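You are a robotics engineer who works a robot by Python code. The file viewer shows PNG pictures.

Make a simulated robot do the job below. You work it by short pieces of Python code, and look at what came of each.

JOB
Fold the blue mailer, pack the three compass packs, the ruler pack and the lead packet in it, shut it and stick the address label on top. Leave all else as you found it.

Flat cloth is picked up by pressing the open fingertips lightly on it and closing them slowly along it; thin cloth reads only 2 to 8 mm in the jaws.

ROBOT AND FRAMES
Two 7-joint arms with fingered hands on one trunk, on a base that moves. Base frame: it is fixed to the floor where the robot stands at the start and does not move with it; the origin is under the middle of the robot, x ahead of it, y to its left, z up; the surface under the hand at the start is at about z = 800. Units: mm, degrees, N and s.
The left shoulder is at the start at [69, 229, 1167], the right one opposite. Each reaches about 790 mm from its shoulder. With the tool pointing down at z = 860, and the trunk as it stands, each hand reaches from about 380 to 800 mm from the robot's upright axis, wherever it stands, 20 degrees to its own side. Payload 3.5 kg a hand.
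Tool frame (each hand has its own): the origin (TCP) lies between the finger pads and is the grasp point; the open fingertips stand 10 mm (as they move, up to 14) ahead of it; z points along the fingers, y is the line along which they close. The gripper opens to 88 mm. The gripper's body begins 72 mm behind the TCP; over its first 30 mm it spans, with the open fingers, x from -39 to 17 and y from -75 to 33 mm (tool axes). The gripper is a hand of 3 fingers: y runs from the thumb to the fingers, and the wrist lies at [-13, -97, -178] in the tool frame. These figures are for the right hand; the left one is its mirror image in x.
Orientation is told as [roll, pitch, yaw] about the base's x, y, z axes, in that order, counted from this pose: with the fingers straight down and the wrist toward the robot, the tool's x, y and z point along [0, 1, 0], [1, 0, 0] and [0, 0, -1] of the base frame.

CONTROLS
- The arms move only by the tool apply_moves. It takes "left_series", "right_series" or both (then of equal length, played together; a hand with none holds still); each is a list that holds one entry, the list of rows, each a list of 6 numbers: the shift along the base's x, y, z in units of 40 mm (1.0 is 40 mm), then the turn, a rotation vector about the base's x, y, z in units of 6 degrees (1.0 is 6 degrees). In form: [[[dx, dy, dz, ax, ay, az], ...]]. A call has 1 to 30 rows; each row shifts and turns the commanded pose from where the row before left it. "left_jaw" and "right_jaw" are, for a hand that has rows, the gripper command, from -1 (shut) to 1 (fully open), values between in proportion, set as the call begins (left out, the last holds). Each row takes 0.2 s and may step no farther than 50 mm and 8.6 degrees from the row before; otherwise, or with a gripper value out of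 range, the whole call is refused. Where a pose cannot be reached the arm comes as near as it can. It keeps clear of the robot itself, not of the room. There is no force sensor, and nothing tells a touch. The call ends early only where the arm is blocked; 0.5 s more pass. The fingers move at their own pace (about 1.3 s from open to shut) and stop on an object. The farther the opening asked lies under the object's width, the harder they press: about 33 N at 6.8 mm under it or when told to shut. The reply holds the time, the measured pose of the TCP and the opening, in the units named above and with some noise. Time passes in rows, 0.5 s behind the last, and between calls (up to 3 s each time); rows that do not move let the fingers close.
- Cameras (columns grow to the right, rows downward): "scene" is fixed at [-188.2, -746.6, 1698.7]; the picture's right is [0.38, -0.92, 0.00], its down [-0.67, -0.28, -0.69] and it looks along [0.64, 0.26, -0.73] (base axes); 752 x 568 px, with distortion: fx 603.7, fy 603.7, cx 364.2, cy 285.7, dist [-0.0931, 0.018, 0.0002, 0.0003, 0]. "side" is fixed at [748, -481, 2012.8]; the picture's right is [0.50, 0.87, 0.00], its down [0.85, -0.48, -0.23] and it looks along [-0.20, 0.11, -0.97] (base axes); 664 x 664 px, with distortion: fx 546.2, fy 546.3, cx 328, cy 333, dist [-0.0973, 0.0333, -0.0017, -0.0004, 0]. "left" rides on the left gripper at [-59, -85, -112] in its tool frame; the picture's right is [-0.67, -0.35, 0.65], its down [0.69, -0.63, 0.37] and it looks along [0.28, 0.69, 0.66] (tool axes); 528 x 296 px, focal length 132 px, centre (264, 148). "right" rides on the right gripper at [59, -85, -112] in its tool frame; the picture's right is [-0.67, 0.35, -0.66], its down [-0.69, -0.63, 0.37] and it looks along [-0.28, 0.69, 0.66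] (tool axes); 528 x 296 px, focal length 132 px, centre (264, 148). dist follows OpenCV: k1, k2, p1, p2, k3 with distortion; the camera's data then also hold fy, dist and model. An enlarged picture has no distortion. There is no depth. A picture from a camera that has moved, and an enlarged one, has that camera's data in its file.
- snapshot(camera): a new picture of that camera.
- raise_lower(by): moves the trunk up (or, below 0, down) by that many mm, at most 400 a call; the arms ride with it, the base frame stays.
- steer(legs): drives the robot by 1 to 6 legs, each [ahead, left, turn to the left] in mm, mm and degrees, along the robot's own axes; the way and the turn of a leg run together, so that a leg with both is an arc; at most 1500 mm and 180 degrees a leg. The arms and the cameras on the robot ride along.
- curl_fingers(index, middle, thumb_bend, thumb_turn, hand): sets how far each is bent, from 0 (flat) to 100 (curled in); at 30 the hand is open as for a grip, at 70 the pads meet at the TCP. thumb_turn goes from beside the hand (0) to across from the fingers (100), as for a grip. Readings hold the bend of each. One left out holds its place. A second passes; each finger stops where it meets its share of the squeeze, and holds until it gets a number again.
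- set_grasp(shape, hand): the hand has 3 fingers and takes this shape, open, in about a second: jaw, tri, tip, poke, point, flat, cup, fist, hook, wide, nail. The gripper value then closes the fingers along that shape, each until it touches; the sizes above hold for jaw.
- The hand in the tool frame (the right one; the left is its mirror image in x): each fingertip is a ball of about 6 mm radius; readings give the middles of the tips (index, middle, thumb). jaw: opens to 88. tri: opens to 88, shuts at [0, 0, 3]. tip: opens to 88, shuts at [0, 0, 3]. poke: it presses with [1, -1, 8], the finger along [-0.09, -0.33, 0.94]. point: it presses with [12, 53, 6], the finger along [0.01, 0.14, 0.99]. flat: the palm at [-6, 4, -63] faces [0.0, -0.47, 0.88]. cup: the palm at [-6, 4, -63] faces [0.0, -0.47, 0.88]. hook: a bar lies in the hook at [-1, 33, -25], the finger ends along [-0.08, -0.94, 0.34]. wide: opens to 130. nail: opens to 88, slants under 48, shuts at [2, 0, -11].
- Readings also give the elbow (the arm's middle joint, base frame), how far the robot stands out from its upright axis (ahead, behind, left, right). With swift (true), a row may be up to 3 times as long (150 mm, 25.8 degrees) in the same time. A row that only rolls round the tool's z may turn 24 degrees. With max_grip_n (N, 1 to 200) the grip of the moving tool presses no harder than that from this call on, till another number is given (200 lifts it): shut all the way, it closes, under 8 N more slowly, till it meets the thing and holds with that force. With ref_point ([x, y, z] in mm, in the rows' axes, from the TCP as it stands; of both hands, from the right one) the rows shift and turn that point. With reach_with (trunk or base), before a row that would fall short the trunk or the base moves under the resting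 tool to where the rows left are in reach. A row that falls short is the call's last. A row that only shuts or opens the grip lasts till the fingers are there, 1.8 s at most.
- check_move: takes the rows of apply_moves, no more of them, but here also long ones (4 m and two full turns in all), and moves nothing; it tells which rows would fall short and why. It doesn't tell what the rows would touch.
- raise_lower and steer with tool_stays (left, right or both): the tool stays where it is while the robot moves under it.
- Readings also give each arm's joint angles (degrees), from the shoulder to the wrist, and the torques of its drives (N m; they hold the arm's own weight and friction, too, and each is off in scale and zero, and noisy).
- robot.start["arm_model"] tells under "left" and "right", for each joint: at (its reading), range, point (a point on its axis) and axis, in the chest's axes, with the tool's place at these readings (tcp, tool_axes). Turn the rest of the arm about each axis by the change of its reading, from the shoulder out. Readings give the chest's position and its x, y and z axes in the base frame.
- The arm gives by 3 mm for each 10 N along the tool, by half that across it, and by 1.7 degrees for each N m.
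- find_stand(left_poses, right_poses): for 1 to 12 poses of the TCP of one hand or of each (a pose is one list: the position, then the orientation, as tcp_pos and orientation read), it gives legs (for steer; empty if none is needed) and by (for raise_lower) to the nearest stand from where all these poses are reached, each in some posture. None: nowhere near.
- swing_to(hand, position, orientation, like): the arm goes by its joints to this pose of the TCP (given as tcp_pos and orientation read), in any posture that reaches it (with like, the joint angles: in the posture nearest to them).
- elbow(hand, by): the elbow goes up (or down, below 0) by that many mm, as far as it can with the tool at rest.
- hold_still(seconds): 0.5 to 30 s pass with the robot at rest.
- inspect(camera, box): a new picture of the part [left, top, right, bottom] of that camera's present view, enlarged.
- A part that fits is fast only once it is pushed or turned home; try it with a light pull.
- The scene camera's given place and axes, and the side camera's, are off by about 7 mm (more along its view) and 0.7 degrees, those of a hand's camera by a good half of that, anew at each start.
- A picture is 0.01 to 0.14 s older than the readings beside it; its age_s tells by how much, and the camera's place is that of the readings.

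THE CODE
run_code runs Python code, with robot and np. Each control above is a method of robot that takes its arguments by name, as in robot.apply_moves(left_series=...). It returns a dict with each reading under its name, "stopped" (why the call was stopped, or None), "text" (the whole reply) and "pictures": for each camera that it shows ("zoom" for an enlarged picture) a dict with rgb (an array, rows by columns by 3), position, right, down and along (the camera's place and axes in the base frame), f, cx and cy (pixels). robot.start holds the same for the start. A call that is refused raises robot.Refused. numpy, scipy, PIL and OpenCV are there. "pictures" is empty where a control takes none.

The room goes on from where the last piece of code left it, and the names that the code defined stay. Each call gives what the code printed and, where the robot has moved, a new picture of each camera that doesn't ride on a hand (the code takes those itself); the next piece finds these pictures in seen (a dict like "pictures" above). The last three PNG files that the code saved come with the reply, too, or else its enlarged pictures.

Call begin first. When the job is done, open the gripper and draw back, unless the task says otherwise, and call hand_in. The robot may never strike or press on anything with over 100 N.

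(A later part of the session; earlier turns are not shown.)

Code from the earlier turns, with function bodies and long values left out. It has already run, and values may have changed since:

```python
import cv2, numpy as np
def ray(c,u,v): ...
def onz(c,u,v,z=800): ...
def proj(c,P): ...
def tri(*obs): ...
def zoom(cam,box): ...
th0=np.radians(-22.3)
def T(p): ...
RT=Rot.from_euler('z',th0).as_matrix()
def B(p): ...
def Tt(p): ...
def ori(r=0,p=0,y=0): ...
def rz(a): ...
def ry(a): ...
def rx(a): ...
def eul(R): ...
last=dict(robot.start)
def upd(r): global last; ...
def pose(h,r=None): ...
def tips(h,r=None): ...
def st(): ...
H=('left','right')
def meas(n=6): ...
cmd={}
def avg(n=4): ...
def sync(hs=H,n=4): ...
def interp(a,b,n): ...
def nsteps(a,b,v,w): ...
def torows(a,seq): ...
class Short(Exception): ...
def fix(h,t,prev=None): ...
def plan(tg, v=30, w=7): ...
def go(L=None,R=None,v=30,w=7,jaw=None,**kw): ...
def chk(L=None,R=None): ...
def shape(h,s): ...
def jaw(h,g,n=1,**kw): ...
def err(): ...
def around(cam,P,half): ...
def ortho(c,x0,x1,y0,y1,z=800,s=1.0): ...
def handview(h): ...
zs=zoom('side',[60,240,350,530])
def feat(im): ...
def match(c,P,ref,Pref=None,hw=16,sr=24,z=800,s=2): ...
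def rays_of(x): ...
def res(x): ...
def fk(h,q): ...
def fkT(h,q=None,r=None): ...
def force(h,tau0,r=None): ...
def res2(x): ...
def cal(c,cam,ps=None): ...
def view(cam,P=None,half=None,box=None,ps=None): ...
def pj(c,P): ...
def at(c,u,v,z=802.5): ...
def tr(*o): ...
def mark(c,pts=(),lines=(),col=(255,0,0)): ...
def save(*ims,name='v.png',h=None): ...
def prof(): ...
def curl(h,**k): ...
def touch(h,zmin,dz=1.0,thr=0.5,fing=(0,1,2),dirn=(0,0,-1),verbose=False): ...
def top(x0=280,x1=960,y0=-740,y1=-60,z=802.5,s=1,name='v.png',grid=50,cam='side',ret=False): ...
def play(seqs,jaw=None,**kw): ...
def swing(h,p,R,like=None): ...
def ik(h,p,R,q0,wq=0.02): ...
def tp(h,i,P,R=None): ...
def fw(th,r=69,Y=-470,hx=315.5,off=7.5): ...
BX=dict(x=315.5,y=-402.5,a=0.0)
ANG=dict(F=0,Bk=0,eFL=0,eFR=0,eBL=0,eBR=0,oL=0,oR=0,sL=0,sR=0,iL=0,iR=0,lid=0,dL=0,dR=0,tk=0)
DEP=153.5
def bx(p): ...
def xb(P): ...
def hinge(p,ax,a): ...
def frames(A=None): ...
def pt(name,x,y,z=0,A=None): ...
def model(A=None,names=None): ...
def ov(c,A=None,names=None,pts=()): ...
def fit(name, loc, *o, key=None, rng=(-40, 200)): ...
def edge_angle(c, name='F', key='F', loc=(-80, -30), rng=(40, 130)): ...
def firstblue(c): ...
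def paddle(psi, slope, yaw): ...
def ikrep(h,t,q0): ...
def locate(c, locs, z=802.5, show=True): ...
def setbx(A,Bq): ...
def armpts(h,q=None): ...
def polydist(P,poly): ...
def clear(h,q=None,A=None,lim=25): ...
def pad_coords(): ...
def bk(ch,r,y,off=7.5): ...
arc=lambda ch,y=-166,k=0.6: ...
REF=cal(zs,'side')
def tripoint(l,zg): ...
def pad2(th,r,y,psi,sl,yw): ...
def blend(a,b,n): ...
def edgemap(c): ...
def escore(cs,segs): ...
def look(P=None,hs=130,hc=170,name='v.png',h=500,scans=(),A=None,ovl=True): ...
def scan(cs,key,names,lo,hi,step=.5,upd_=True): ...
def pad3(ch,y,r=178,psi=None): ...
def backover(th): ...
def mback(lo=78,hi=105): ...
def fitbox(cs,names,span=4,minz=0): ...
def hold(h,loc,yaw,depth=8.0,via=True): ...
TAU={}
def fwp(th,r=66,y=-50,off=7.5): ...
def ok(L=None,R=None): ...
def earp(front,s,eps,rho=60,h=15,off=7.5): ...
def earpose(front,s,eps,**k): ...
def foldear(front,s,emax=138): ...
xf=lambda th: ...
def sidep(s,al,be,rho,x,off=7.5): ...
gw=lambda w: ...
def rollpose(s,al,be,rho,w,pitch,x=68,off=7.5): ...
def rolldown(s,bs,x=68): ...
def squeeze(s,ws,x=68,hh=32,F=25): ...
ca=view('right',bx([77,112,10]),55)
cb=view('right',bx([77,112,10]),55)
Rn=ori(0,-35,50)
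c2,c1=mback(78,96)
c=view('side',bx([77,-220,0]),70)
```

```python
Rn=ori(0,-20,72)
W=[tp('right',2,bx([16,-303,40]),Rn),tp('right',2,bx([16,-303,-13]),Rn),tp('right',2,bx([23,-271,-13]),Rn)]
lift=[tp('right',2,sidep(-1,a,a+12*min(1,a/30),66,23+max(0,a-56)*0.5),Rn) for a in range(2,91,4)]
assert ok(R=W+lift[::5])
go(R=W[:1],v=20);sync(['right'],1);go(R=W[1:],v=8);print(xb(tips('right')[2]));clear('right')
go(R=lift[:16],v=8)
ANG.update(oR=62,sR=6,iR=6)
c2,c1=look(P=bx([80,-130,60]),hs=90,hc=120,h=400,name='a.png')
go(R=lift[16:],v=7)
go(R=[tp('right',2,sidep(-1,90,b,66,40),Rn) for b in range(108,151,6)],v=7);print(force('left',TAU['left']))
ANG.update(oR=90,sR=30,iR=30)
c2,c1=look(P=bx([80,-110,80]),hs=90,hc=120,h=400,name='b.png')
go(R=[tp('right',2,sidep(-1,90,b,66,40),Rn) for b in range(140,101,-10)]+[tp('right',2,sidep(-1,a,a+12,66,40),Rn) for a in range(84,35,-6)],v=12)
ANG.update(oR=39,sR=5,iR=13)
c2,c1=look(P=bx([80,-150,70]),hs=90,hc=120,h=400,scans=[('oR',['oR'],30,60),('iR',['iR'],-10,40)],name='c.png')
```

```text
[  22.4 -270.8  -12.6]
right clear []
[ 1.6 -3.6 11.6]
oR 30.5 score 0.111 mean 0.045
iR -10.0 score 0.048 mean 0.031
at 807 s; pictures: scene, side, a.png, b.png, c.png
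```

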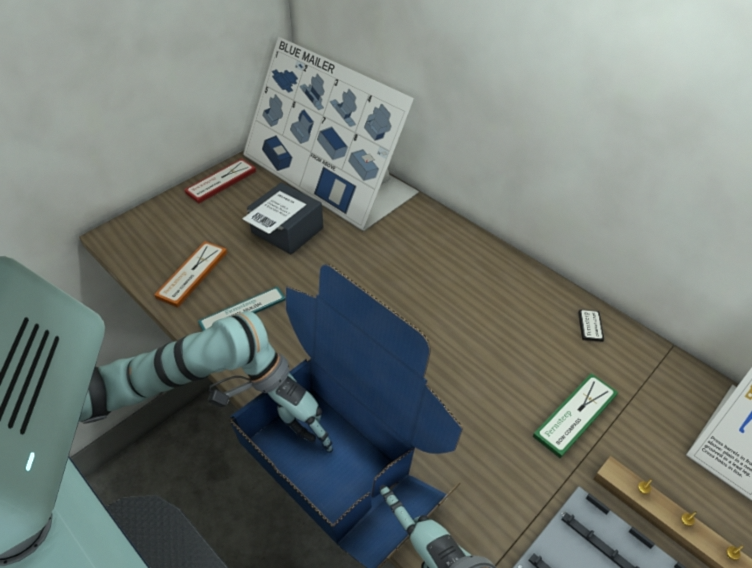

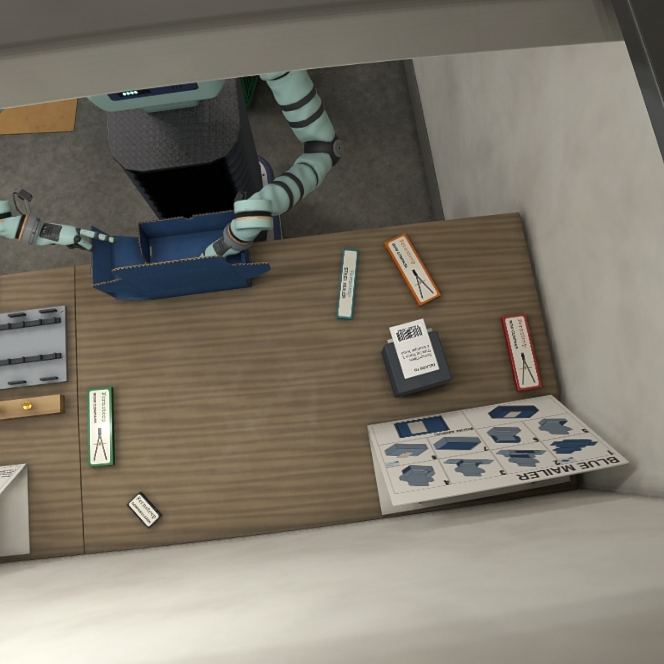

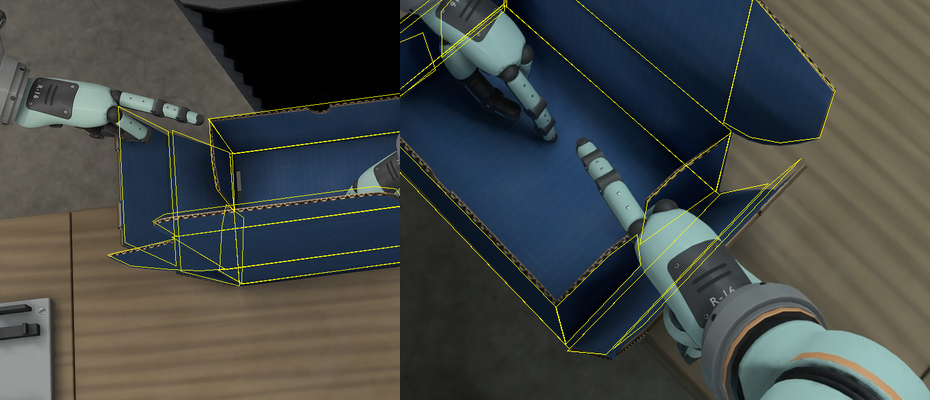

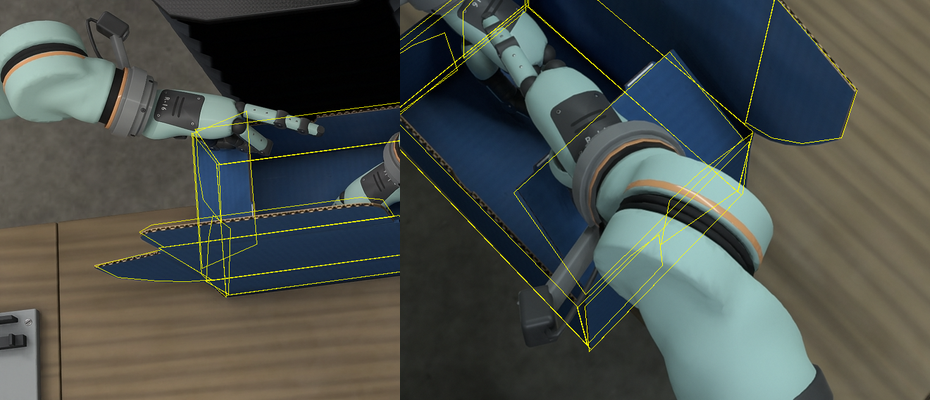

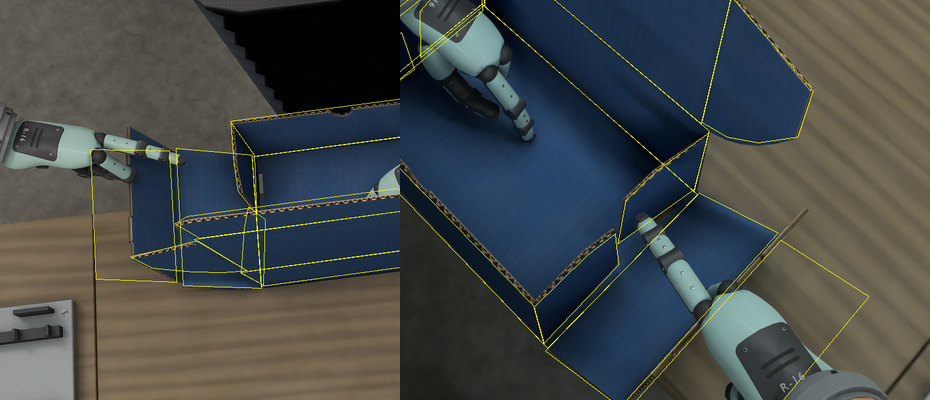

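```python
go(R=[cmd['right'][0]+[0,0,35],cmd['right'][0]+[20,-100,40]],v=12)
shape('right','jaw');jaw('right',gw(40))
ANG.update(sR=20,iR=20)
c2,c1=look(P=bx([80,-150,70]),hs=90,hc=120,h=440,scans=[('oR',['oR'],20,60),('iR',['iR'],0,60)])
```

```text
oR 46.0 score 0.078 mean 0.044
iR 44.0 score 0.032 mean 0.022
at 812 s; pictures: scene, side, v.png
```

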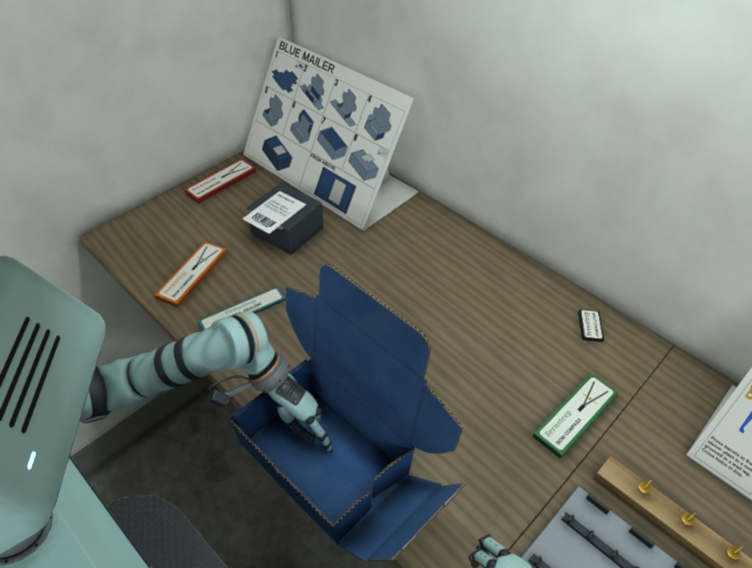

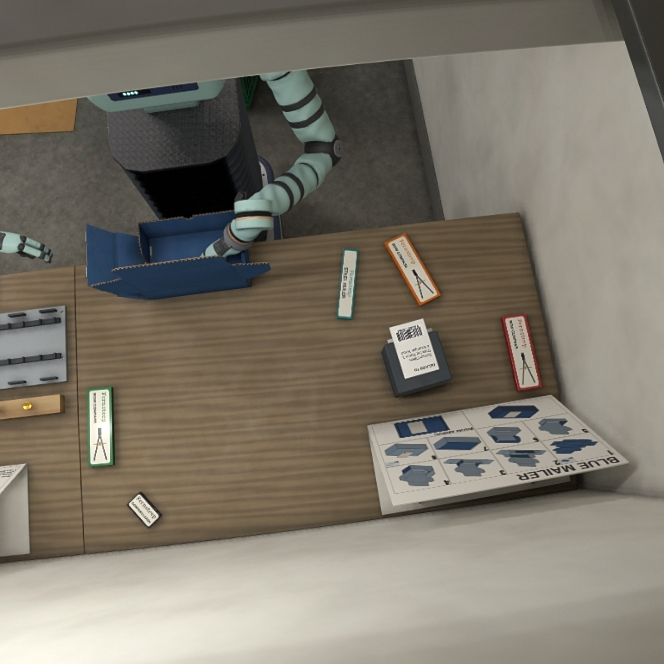

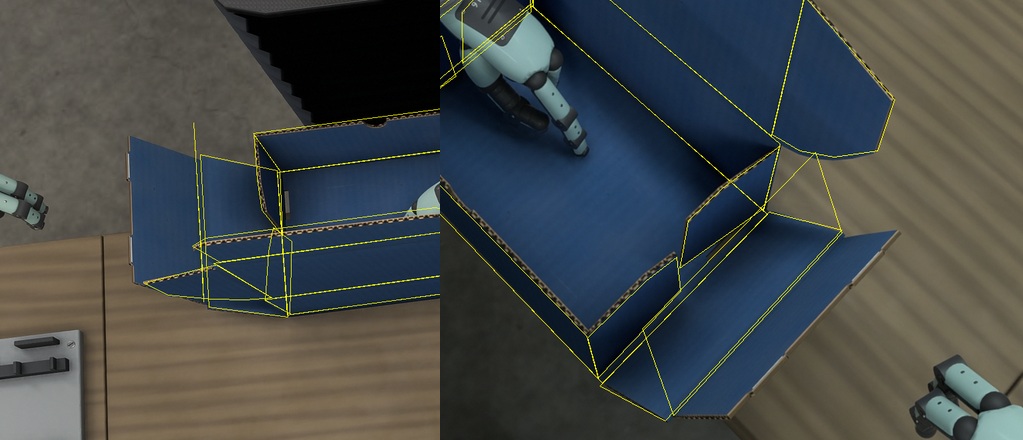

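```python
t=rollpose(-1,34,48,60,40,-38)
W=[(t[0]+[0,-45,0],t[1]),t]
PA=[rollpose(-1,a,a+15-3*(a-30)/60,60,40,-40+20*(a-30)/60) for a in range(38,91,4)]
PB=[rollpose(-1,90,b,60,70,min(0,-20+20*(b-102)/60)) for b in range(108,181,6)]
assert ok(R=W+PA[::4]+PB[::4]+[rollpose(-1,90,230,58,45,0),rollpose(-1,90,268,55,10,0)])
go(R=W,v=15);clear('right')
go(R=PA,v=8)
go(R=[rollpose(-1,90,102,60,70,-20)],jaw={'right':gw(70)},v=5)
go(R=PB,v=7);print(force('left',TAU['left']),[xb(p) for p in tips('right')])
ANG.update(oR=90,sR=45,iR=45)
c2,c1=look(P=bx([80,-90,80]),hs=80,hc=110,h=440)
save(ov(view('left',bx([77,-80,70]),110)),name='a.png')
```

```text
right clear []
[-0.1 -1.7 13.8] [array([ 58.9, -53.2,  93.7]), array([ 74.3, -54.7,  93.9]), array([  65.6, -136.9,   93.6])]
at 824 s; pictures: scene, side, v.png, a.png
```

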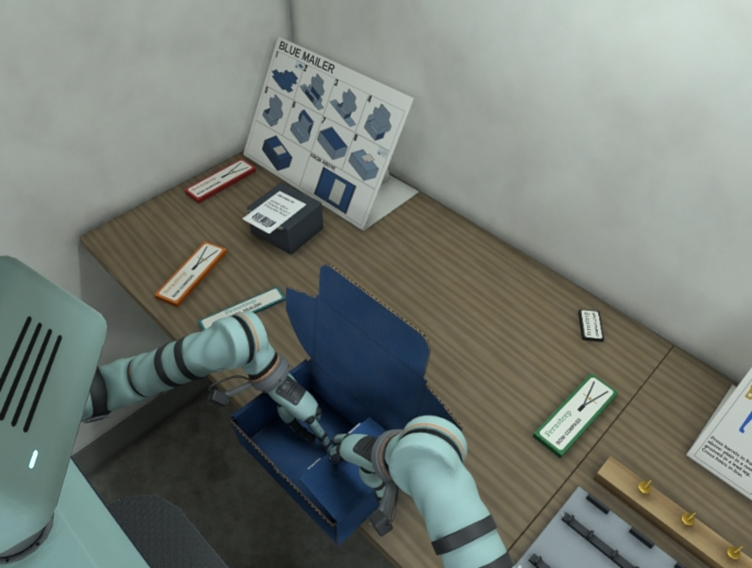

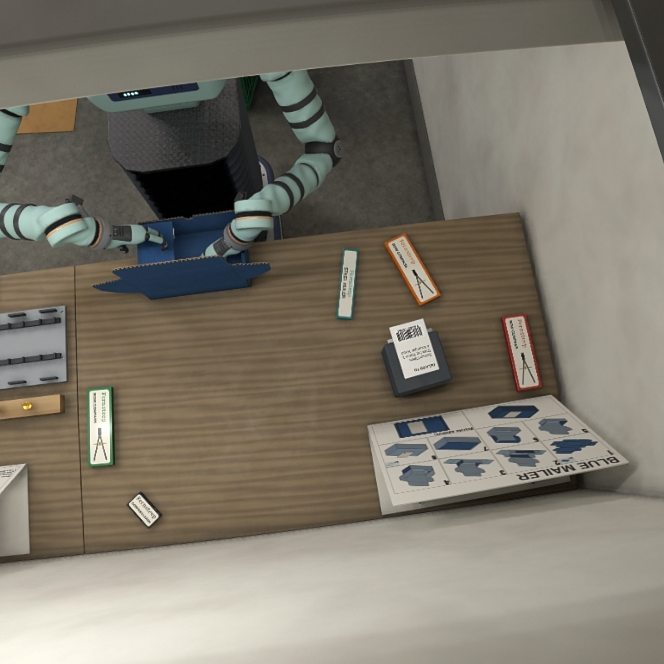

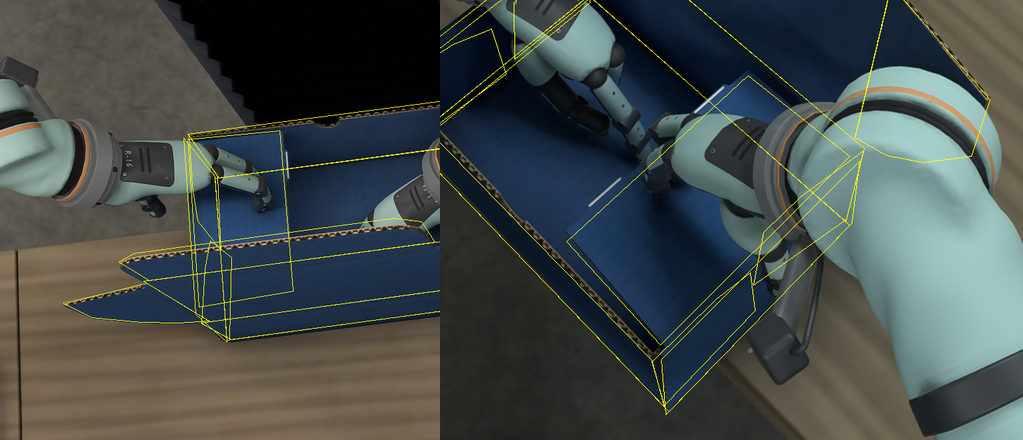

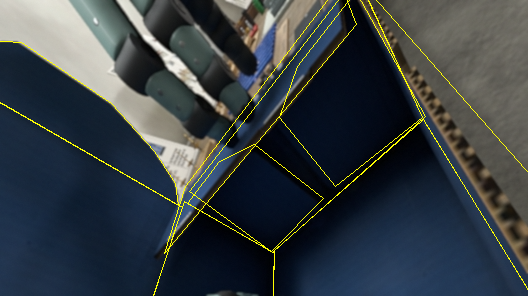

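```python
go(R=[rollpose(-1,90,b,60,70,0,x=70) for b in(186,192,198)],v=6)
rolldown(-1,[206,216,224,231,238,244,250],x=72)
ca=view('left',bx([77,-112,15]),60)
squeeze(-1,[22,17,12,4],x=72)
upd(robot.hold_still(seconds=1));jaw('right',-1,n=4,max_grip_n=30);print(last['right_grip_width'],last['right_fingertips'])
cb=view('left',bx([77,-112,15]),60)
jaw('right',gw(22),n=3);jaw('right',gw(45),n=2)
go(R=[cmd['right'][0]+[0,0,80],cmd['right'][0]+[-20,-110,120]],v=20)
cc=view('left',bx([77,-112,15]),60)
def bright(c,g=1.8): return np.clip(255*(c['rgb']/255.)**(1/g),0,255).astype(np.uint8)
save(bright(ca),bright(cb),bright(cc),name='a.png')
ANG.update(sR=90,iR=90)
c2,c1=look(P=bx([80,-60,40]),hs=80,hc=110,h=440,ovl=False)
```

```text
206 w 58.7 53.2 [array([-58.8,  64.5]), array([-120.8,   65.8])]
216 w 54.1 55.1 [array([-59.5,  56.1]), array([-126.9,   55.6])]
224 w 49.3 49.1 [array([-64.8,  50. ]), array([-125.3,   50.2])]
231 w 44.4 45.1 [array([-68.8,  44.6]), array([-127.,   44.])]
238 w 39.1 37.5 [array([-75.1,  41.2]), array([-122.6,   41.9])]
244 w 34.1 33.4 [array([-81.4,  39.3]), array([-122.8,   39.1])]
250 w 28.9 27.3 [array([-91.5,  34.1]), array([-122.4,   35.7])]
w 22 23.1 [array([-90.2,  34.3]), array([-89.2,  36.1]), array([-121.,   36.])]
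w 17 20.2 [array([-91.6,  35.7]), array([-90.8,  35.5]), array([-120.7,   37.2])]
w 12 18.9 [array([-94.1,  34.2]), array([-93.3,  34. ]), array([-121.3,   36.6])]
w 4 18.0 [array([-95.9,  35.1]), array([-95.7,  35.2]), array([-122.5,   37.2])]
12.2 [[3.9, 10.3, 2.2], [-8.9, 10.4, 0.8], [0.4, -6.9, 0.3]]
at 842 s; pictures: scene, side, a.png, v.png
```

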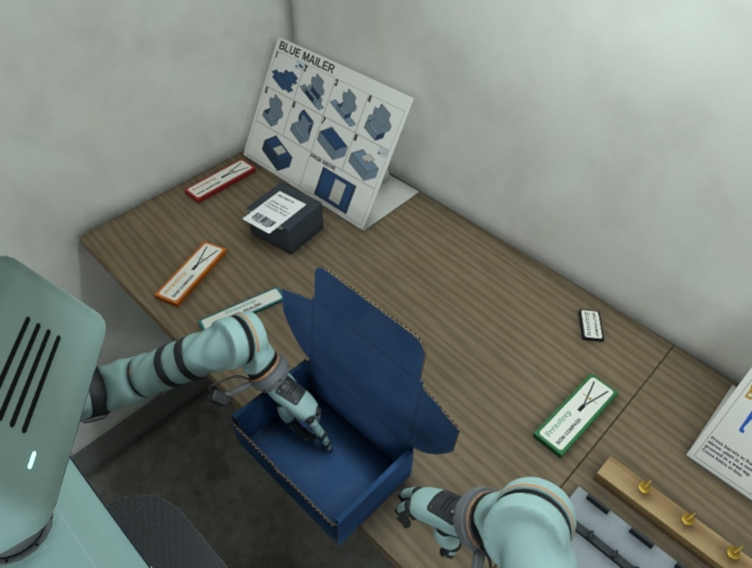

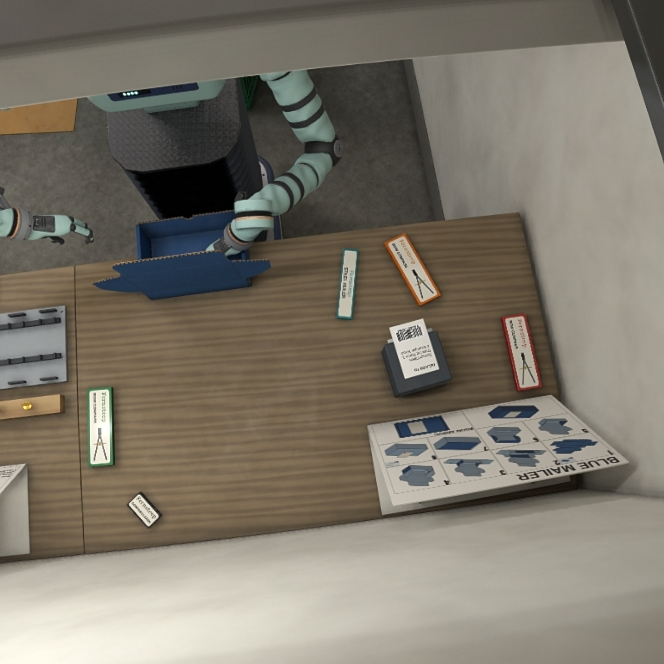

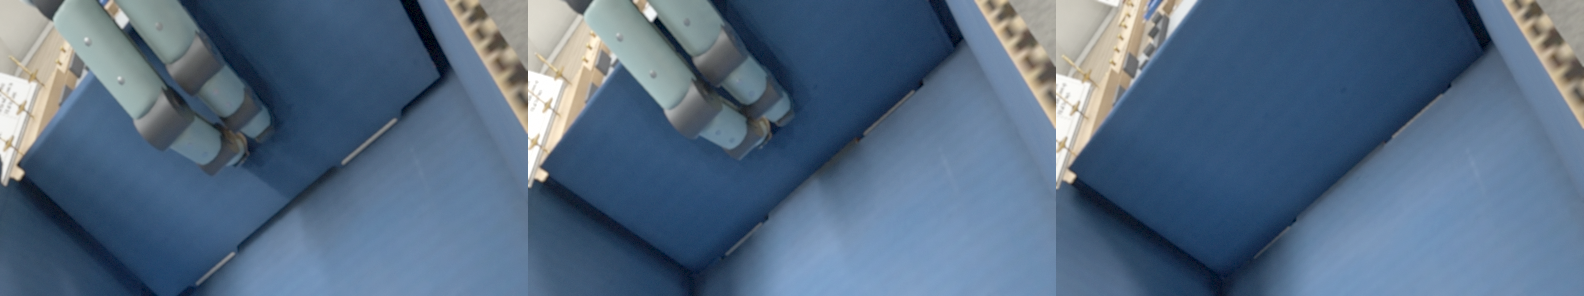

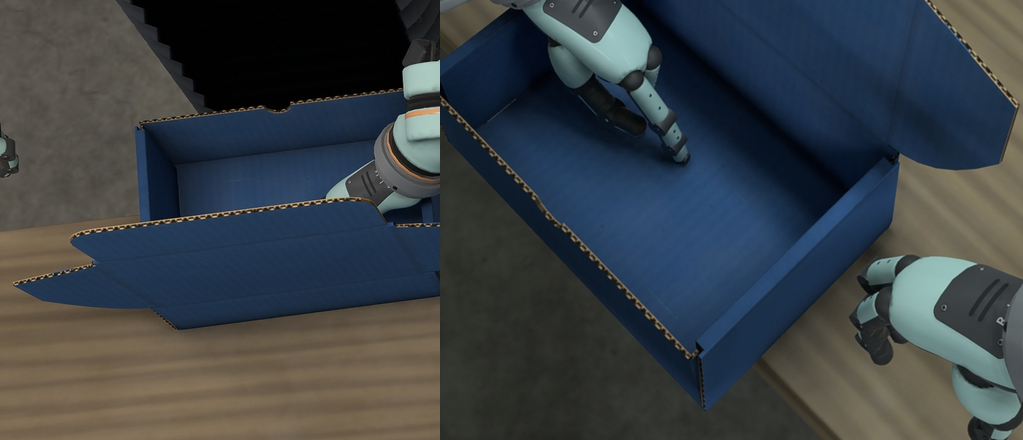

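```python
go(L=[cmd['left'][0]+[0,0,25]],v=8)
Rb=ori(0,0,-20)
W=[tp('left',0,bx([125,0,25]),Rb),tp('left',0,bx([138,0,16]),Rb)]
assert ok(L=W+[tp('left',0,bx([245,0,16]),Rb)])
go(L=W,v=10,w=5);clear('left')
go(L=[tp('left',0,bx([245,0,16]),Rb)],v=5)
go(L=[cmd['left'][0]+[-20,0,0],cmd['left'][0]+[-40,0,115],cmd['left'][0]+[-130,120,150]],R=[cmd['right'][0]+[0,0,30]],v=20)
BX['x']+=100
c2=view('side',bx([80,0,60]),110);c1=view('scene',bx([80,0,90]),170)
ANG.update(F=86,Bk=85,lid=0,dR=0)
fitbox([c2,c1],['F','oL','oR','iL','iR'],span=6);scan([c2,c1],'Bk',['tk','dL','dR'],78,95)
save(ov(c2),ov(c1),h=440)
zp=view('side',box=[320,210,560,420]);zq=view('scene',box=[140,140,340,340]);save(zp,zq,name='a.png',h=640)
```

```text
left clear []
{'x': 396.4, 'y': -402.7, 'a': 1.4} score 0.107
Bk 85.0 score 0.079 mean 0.026
at 856 s; pictures: scene, side, v.png, a.png
```

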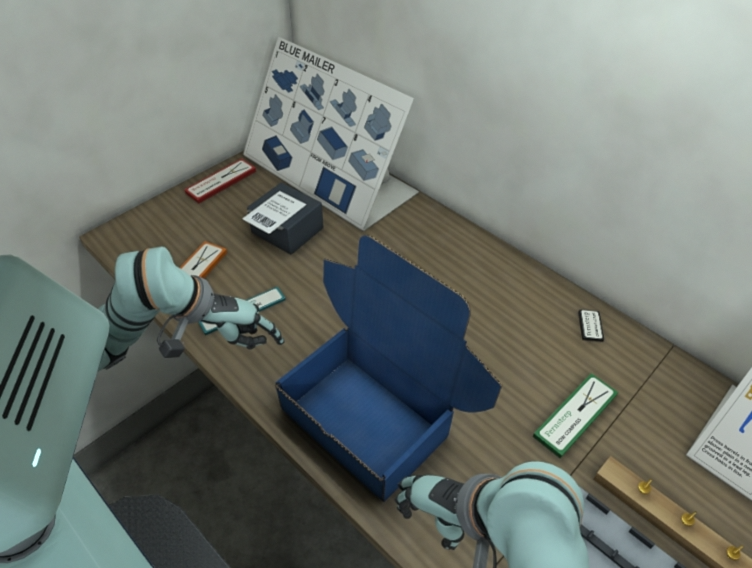

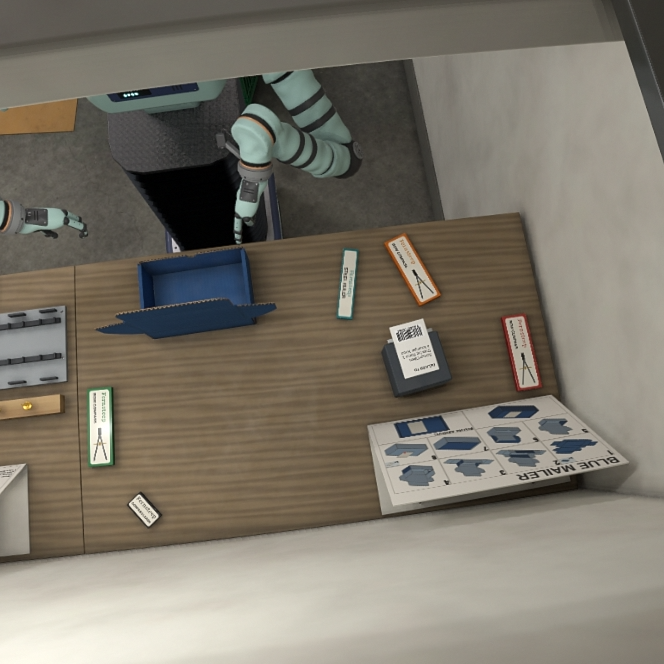

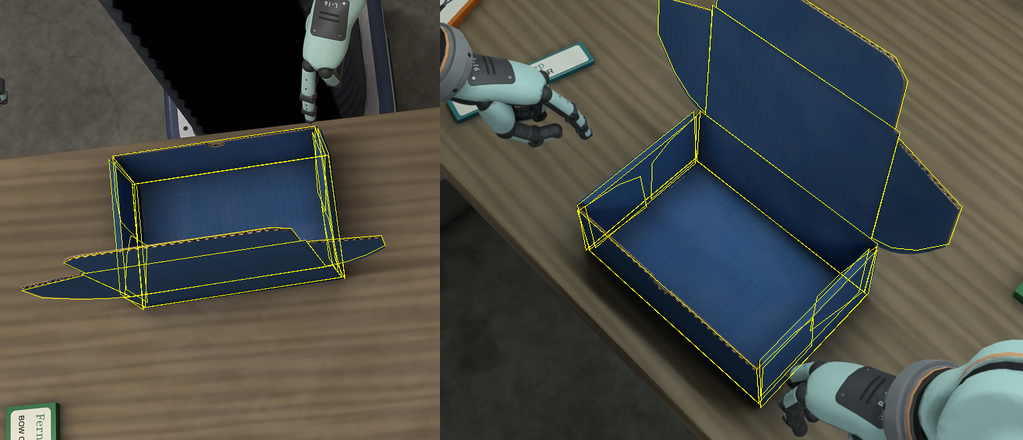

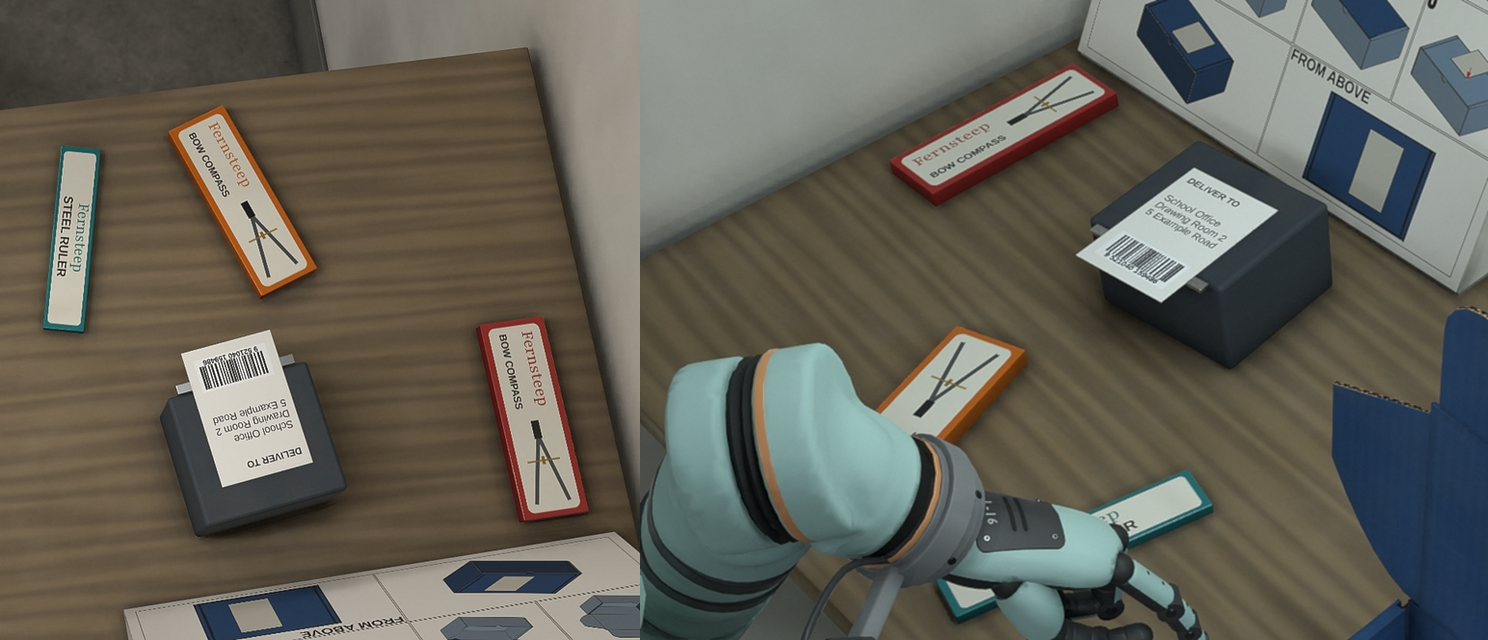

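```python
ka=664/640;kb=567/640
def T2(a,b): return tr((zp,a[0]*ka,a[1]*ka),(zq,(b[0]-640)*kb,b[1]*kb))
for n,a,b in [('red',(484,324),(935,190)),('red',(544,317),(891,159)),('red',(589,512),(1074,65)),('red',(527,521),(1117,93)),('or',(264,294),(1027,349)),('or',(317,267),(959,326)),('ru',(85,332),(1189,470)),('ru',(44,329),(1213,503)),
  ('lab',(181,353),(1162,303)),('lab',(270,330),(1076,254)),('lab',(313,463),(1204,167)),('lab',(222,488),(1279,210)),('bar',(176,385),(1201,290)),('bar',(293,354),(1092,229))]:
    print(n,T2(a,b))
for n,(u,v) in dict(wall=(528,48),cardL=(612,533),cardR=(125,610)).items(): print(n,at(zp,u*ka,v*ka,800.5))
zr=view('side',box=[55,375,215,535]);zt=view('scene',box=[500,295,700,465]);save(zr,zt,name='a.png',h=600)
```

```text
red (array([611.2, 282.8, 813.7]), [2.7, 2.7])
red (array([610.6, 337.7, 811.8]), [1.5, 1.5])
red (array([782.7, 340.2, 808.5]), [1.2, 1.2])
red (array([783.3, 286.1, 809. ]), [1.3, 1.3])
or (array([558.3,  97.9, 812.7]), [2.3, 2.3])
or (array([539.6, 148.9, 812.4]), [1.7, 1.7])
ru (array([568.7, -61. , 805.4]), [1.0, 1.0])
ru (array([560.9, -95.6, 807. ]), [0.1, 0.1])
lab (array([614.1,   9.3, 874.8]), [0.8, 0.8])
lab (array([604.3,  85.6, 875.4]), [0.2, 0.2])
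lab (array([720.6,  98.3, 876.3]), [3.2, 3.2])
lab (array([728.6,  24.7, 875.4]), [0.1, 0.1])
bar (array([640. ,   1.1, 874.6]), [0.5, 0.5])
bar (array([627.5, 100.3, 874.6]), [1.2, 1.2])
wall [352.9 384.6 800.5]
cardL [801.5 359.9 800.5]
cardR [810.3 -61.1 800.5]
at 856 s; pictures: a.png
```

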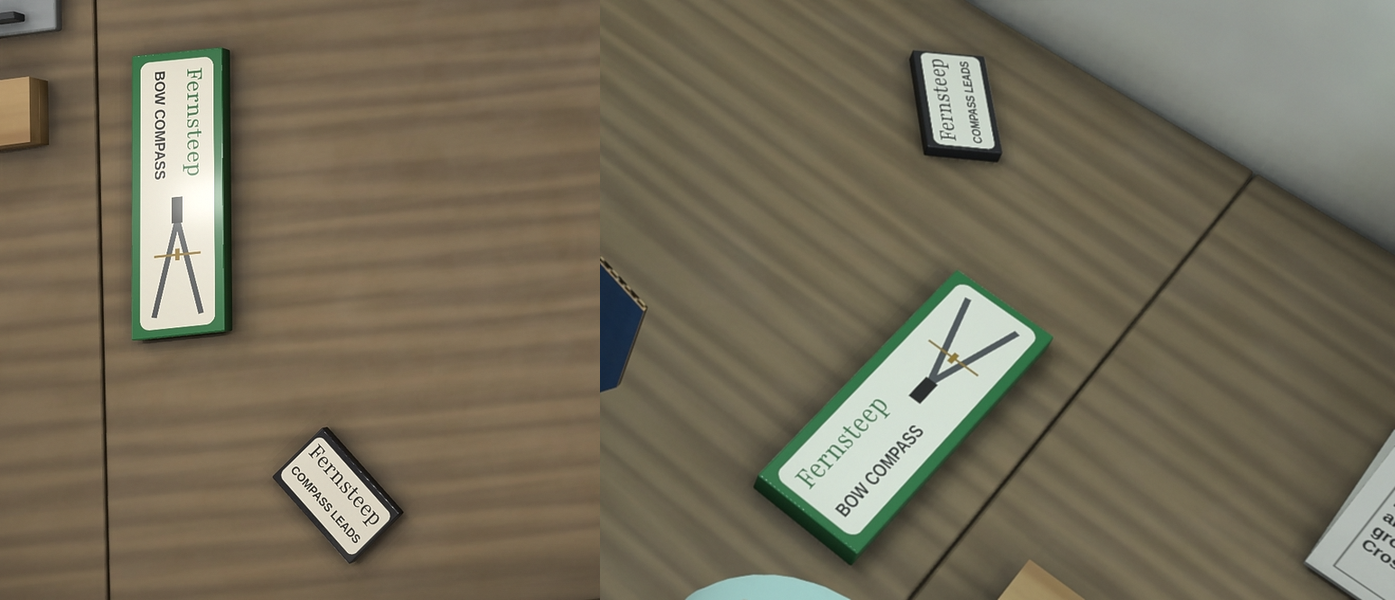

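```python
kr=664/600;kt=567/600
def T3(a,b): return tr((zr,a[0]*kr,a[1]*kr),(zt,(b[0]-600)*kt,b[1]*kt))
for n,a,b in [('g',(133,57),(853,551)),('g',(222,48),(757,476)),('g',(224,332),(958,270)),('g',(132,339),(1053,338)),('l',(273,476),(1001,152)),('l',(323,428),(925,147)),('l',(400,513),(913,51)),('l',(351,562),(986,54))]:
    print(n,T3(a,b))
def rect(c,k,px,z):
    P=np.array([at(c,u*k,v*k,z) for u,v in px]);e=[P[(i+1)%4]-P[i] for i in range(4)];a=(e[0]-e[2])/2;b=(e[1]-e[3])/2
    if np.linalg.norm(a)<np.linalg.norm(b):a,b=b,a
    an=(np.degrees(np.arctan2(a[1],a[0]))+90)%180-90
    d=dict(c=P.mean(0),L=np.linalg.norm(a),W=np.linalg.norm(b),an=an);print({k:np.round(v,1) for k,v in d.items()});return d
PK=dict(red=rect(zp,ka,[(484,324),(544,317),(589,512),(527,521)],814),orange=rect(zp,ka,[(171,130),(223,106),(317,267),(264,294)],814),ruler=rect(zp,ka,[(62,145),(101,147),(85,332),(44,329)],808),
 green=rect(zr,kr,[(133,57),(222,48),(224,332),(132,339)],814),lead=rect(zr,kr,[(273,476),(323,428),(400,513),(351,562)],809))
save(view('side',PK['ruler']['c'],56),h=200)
```

```text
g (array([ 650.4, -673.4,  812.8]), [0.7, 0.7])
g (array([ 652.1, -619.2,  811.5]), [0.3, 0.3])
g (array([ 825.1, -625.5,  811.7]), [0.1, 0.1])
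g (array([ 821.9, -680.7,  811.9]), [0.3, 0.3])
l (array([ 912.4, -601.3,  809.1]), [0.3, 0.3])
l (array([ 888.5, -570.3,  807.2]), [0.5, 0.5])
l (array([ 943.7, -528.4,  807.6]), [0.4, 0.4])
l (array([ 967.7, -558.9,  810.1]), [1.5, 1.5])
{'c': array([696.1, 311.7, 814. ]), 'L': np.float64(173.0), 'W': np.float64(53.4), 'an': np.float64(0.2)}
{'c': array([467. ,  96.2, 814. ]), 'L': np.float64(171.4), 'W': np.float64(53.3), 'an': np.float64(19.3)}
{'c': array([480.8, -58.4, 808. ]), 'L': np.float64(172.8), 'W': np.float64(35.6), 'an': np.float64(-13.2)}
{'c': array([ 737.7, -649. ,  814. ]), 'L': np.float64(171.7), 'W': np.float64(55.1), 'an': np.float64(-2.0)}
{'c': array([ 927.8, -564.2,  809. ]), 'L': np.float64(69.4), 'W': np.float64(38.7), 'an': np.float64(38.2)}
at 856 s; pictures: v.png
```

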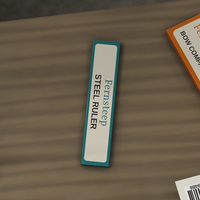

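```python
def PO(p,R): return [float(a) for a in (*B(p),*eul(RT@R))]
def stand(h,poses):
    r=robot.find_stand(**{h+'_poses':[PO(*t) for t in poses]});print(r['text'][:300])
print(last['stands out'],Tt(last['chest position']),last['chest axes'],'shoulder',fkT('right')[2][1],fkT('left')[2][1])
stand('right',[([738,-649,810],ori(0,0,88))])
stand('right',[([928,-564,810],ori(0,0,-52))])
stand('right',[([928,-564,810],ori(0,0,128))])
stand('right',[([696,312,810],ori(0,0,90))])
stand('left',[([696,312,810],ori(0,0,90))])
a=view('side',box=[90,80,310,300]);b=view('scene',box=[0,330,316,568]);save(a,b,h=500)
```

```text
[450.0, 259.0, 452.0, 583.0] [  -1.  -419.4 1126.8] [[0.911, -0.3764, -0.1683], [0.382, 0.9242, 0.0006], [0.1553, -0.0648, 0.9857]] shoulder [  50.2 -656.5 1125. ] [  49.8 -178.9 1123.5]
legs: [[150.0, -75.0, 0.0]]
by: -200.0
legs: [[225.0, -75.0, 0.0], [0.0, 0.0, 30.0]]
by: -100.0
legs: [[225.0, -225.0, 0.0], [0.0, 0.0, 60.0]]
by: -100.0
legs: [[300.0, 525.0, 0.0]]
by: -100.0
legs: [[225.0, 225.0, 0.0]]
by: 0.0
at 856 s; pictures: scene, side, v.png
```

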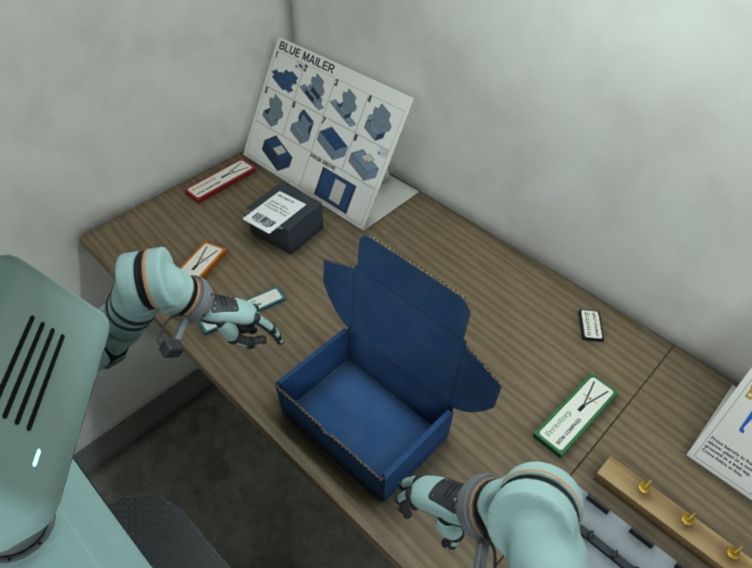

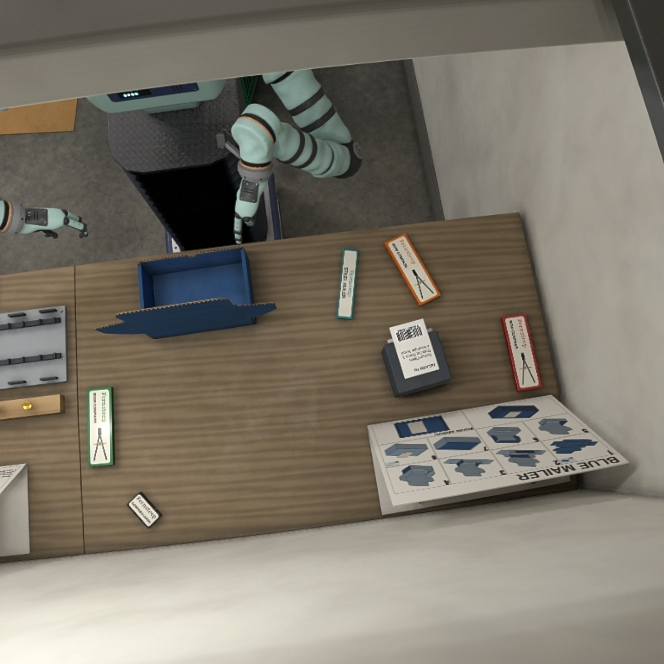

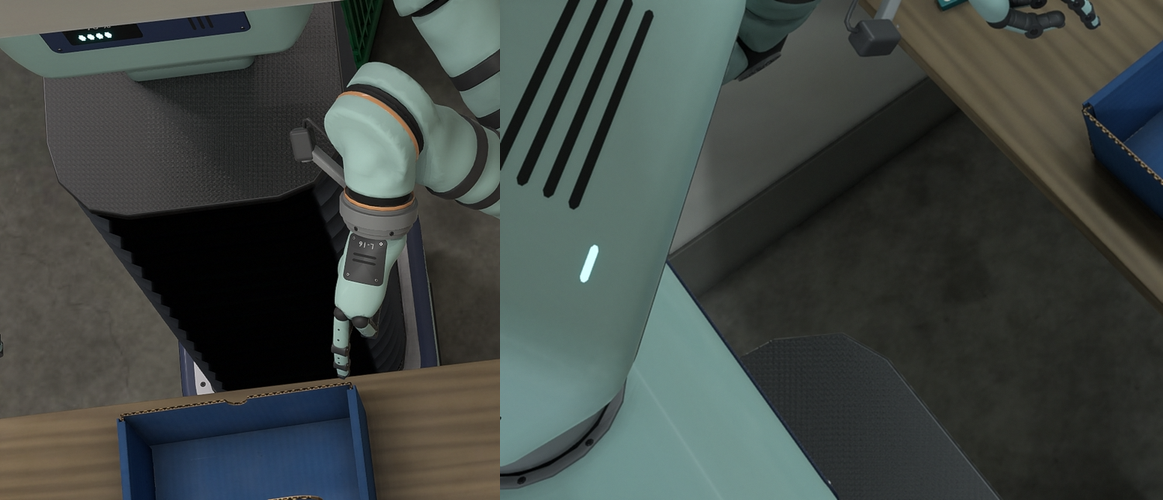

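```python
k5=664/500;k6=567/500
for pa,pb in [((285,194),(888,362)),((312,180),(862,343)),((325,168),(835,333))]:
    print(tr((a,pa[0]*k5,pa[1]*k5),(b,(pb[0]-500)*k6,pb[1]*k6)))
P=tr((a,285*k5,194*k5),(b,388*k6,362*k6))[0]
for p in [(125,215),(90,208),(55,175),(45,130),(285,194),(325,168)]: print(p,at(a,p[0]*k5,p[1]*k5,P[2])-[-29,-417,0])
save(view('right',box=[0,0,528,296]),view('left',box=[0,0,528,296]))
```

```text
(array([ 161.5, -338.1,  863.2]), [3.6, 3.6])
(array([ 153.4, -310.5,  864.8]), [7.8, 7.8])
(array([ 143.9, -294.2,  870.4]), [6.9, 6.9])
(125, 215) [189.6 -89.5 863.2]
(90, 208) [ 176.4 -125.9  863.2]
(55, 175) [ 132.2 -161.2  863.2]
(45, 130) [  76.4 -169.6  863.2]
(285, 194) [187.4  81.2 863.2]
(325, 168) [162.2 126.4 863.2]
at 856 s; pictures: v.png
```

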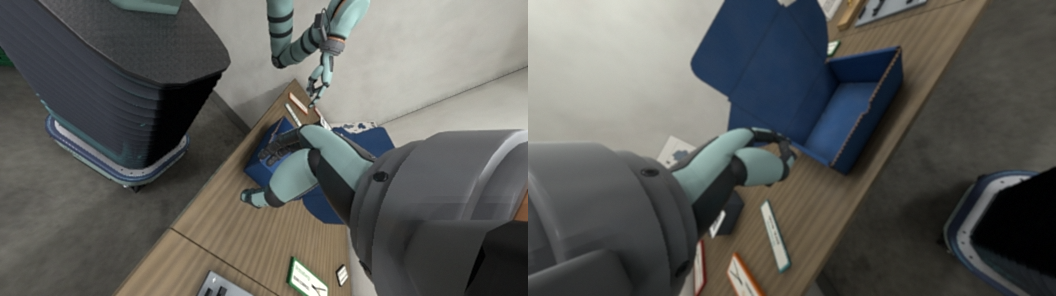

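```python
shape('right','jaw')
W=[([270,-760,900],ori(0,0,50)),([230,-780,700],ori(0,-10,50))]
assert ok(R=W)
go(R=W,v=35);st()
a=view('right',box=[0,0,528,296])
W=[([230,-780,660],ori(0,-35,35))]
if ok(R=W): go(R=W,v=30)
b=view('right',box=[0,0,528,296]);save(bright(a),bright(b),h=400)
go(R=[([240,-780,900],ori(0,0,50))],v=35)
```

```text
left [ 369.8 -251.   968.9] [  0.1   0.3 -20.1] w 0.1 point J [40.2, 34.6, -8.5, 144.0, 118.4, -163.0, 109.4] elb [223.5 -36.1 922. ]
right [ 230.2 -780.2  701.4] [  0.1 -10.   49.9] w 85.2 jaw J [-28.6, 38.0, 14.3, 113.5, 106.0, -67.5, -53.3] elb [-117.5 -842.   929.4]
robot [ -29.2 -417.1] -0.1 trunk [-205.0, 250.0] t 860.2
at 864 s; pictures: scene, side, v.png
```

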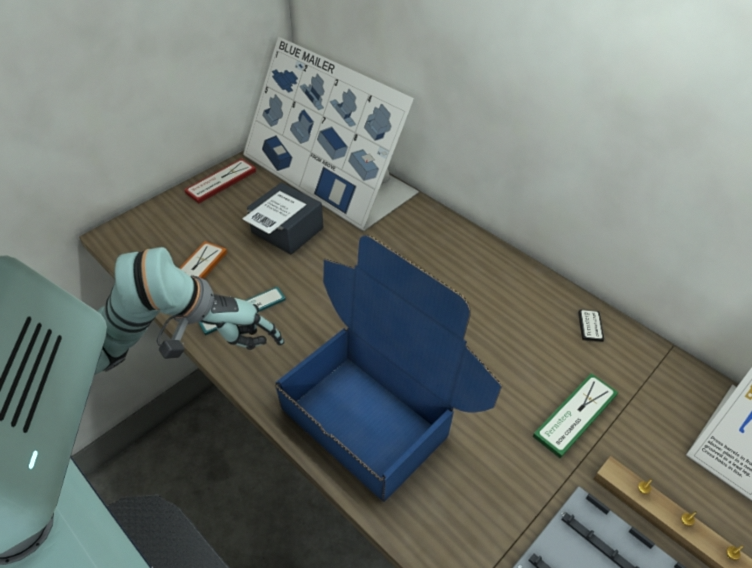

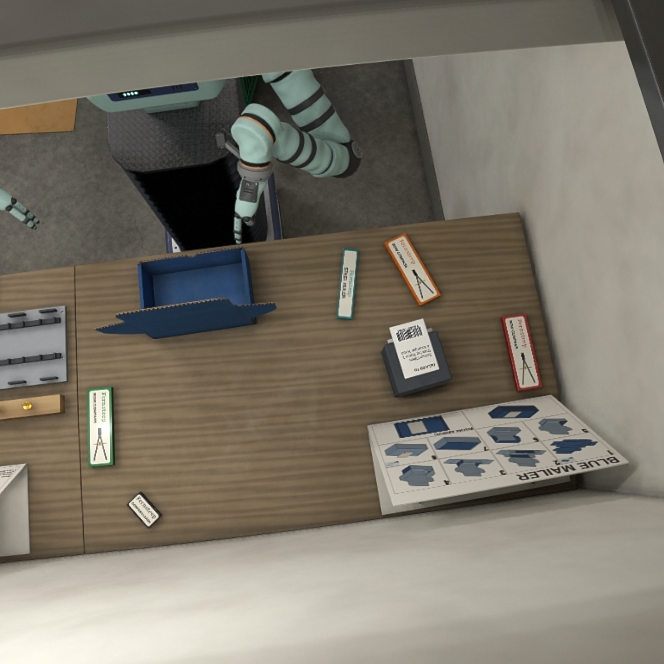

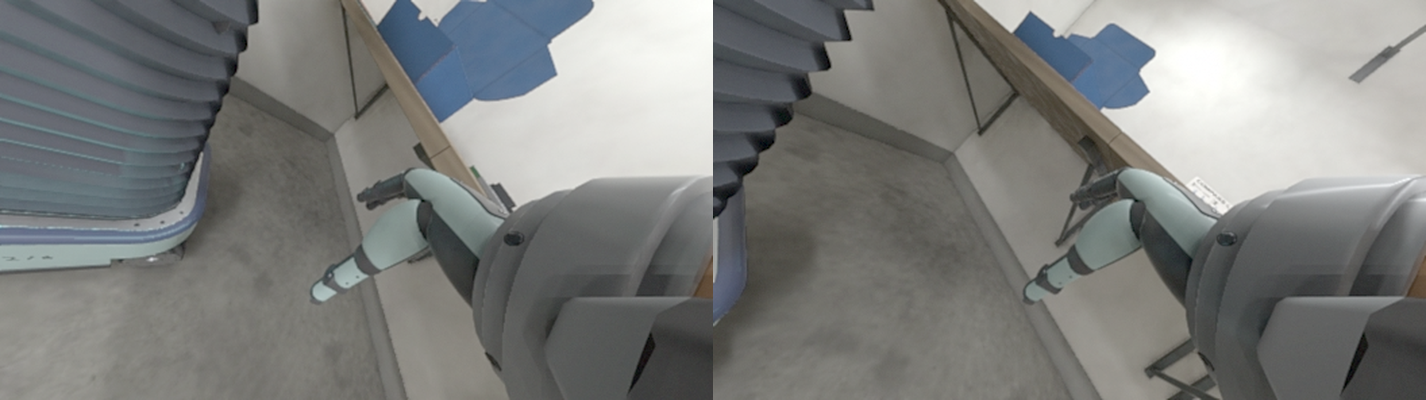

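```python
def rob():
    x=last['robot x, y, heading'];return Tt([x[0],x[1],0]),x[2]-np.degrees(th0)
def rel(p,yaw=0,pitch=0):
    o,a=rob();return (o+rz(a)@np.array(p,float),ori(0,pitch,yaw+a))
def drive(X,Y,A,first='move',**k):
    o,a=rob();d=np.array([X,Y,0.])-o
    if first=='move': dd=rz(-a)@d;legs=[[dd[0],dd[1],0],[0,0,A-a]]
    else: dd=rz(-A)@d;legs=[[0,0,A-a],[dd[0],dd[1],0]]
    legs=[[float(v) for v in l] for l in legs if np.hypot(l[0],l[1])>2 or abs(l[2])>.5]
    r=upd(robot.steer(legs=legs,**k))
    if 'bump' in r['text'] or 'short' in r['text']: print(r['text'][:300])
    sync(n=1);print('robot',rob()[0][:2],round(rob()[1],1))
shape('left','jaw')
go(L=[([400,-130,1000],ori(0,0,-20))],R=[([400,-800,1000],ori(0,0,30))],v=30)
st()
for h in H:
    q,e=ik(h,*cmd[h],[55,65,-45,115,80,-85,70]);print(q,e)
    upd(robot.elbow(hand=h,by=float(np.clip(fkT(h,q)[2][3][2]-Tt(last[h+'_elbow'])[2],-200,200))))
st()
drive(-29,-560,35);st()
print(ok(R=[([560,-720,960],ori(0,0,80))]))
save(view('right',box=[0,0,528,296]))
```

```text
left [ 398.7 -129.9 1001.7] [  0.1   0.3 -20.1] w 82.1 jaw J [31.7, 50.1, 14.0, 133.2, 116.3, -138.1, 72.9] elb [175.8  41.4 959.3]
right [ 401.8 -798.1 1001.2] [-0.   0.1 29.9] w 85.2 jaw J [-28.9, 101.6, 40.4, 115.8, 121.8, -58.3, 9.1] elb [  51.5 -952.9 1189.9]
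robot [ -29.2 -417.1] -0.1 trunk [-205.0, 250.0] t 867.0
[ 52.8 105.5 -38.5 134.1  98.4 -58.9  52.7] 0.020672033381557903
[  14.9   68.4   22.9  117.8  117.2 -105.3   29.8] 0.01954002321267746
left [ 399.3 -129.9 1002.2] [  0.1   0.1 -20.1] w 81.9 jaw J [27.3, 97.2, -7.1, 132.9, 101.4, -71.0, 54.4] elb [ 104.5  114.9 1166.6]
right [ 401.5 -797.8 1001.6] [-0.1  0.  29.9] w 85.2 jaw J [14.1, 70.1, 22.9, 118.5, 117.3, -103.4, 29.9] elb [  90.7 -940.4 1028.8]
robot [ -29.2 -417.1] -0.1 trunk [-205.0, 250.0] t 870.1
robot [ -22.1 -559.3] 35.0
left [ 157.7  -81.9 1001.3] [ 0.1  0.  15.1] w 81.9 jaw J [27.4, 97.2, -7.2, 132.9, 101.4, -71.0, 54.4] elb [-223.   -48.2 1164.1]
right [ 541.9 -627.4 1001.4] [ 0.   0.1 65.1] w 85.2 jaw J [14.1, 70.3, 22.8, 118.5, 117.3, -103.3, 29.9] elb [ 371.3 -922.7 1029.3]
robot [ -22.1 -559.3] 35.0 trunk [-205.0, 250.0] t 873.8
True
at 874 s; pictures: scene, side, v.png
```

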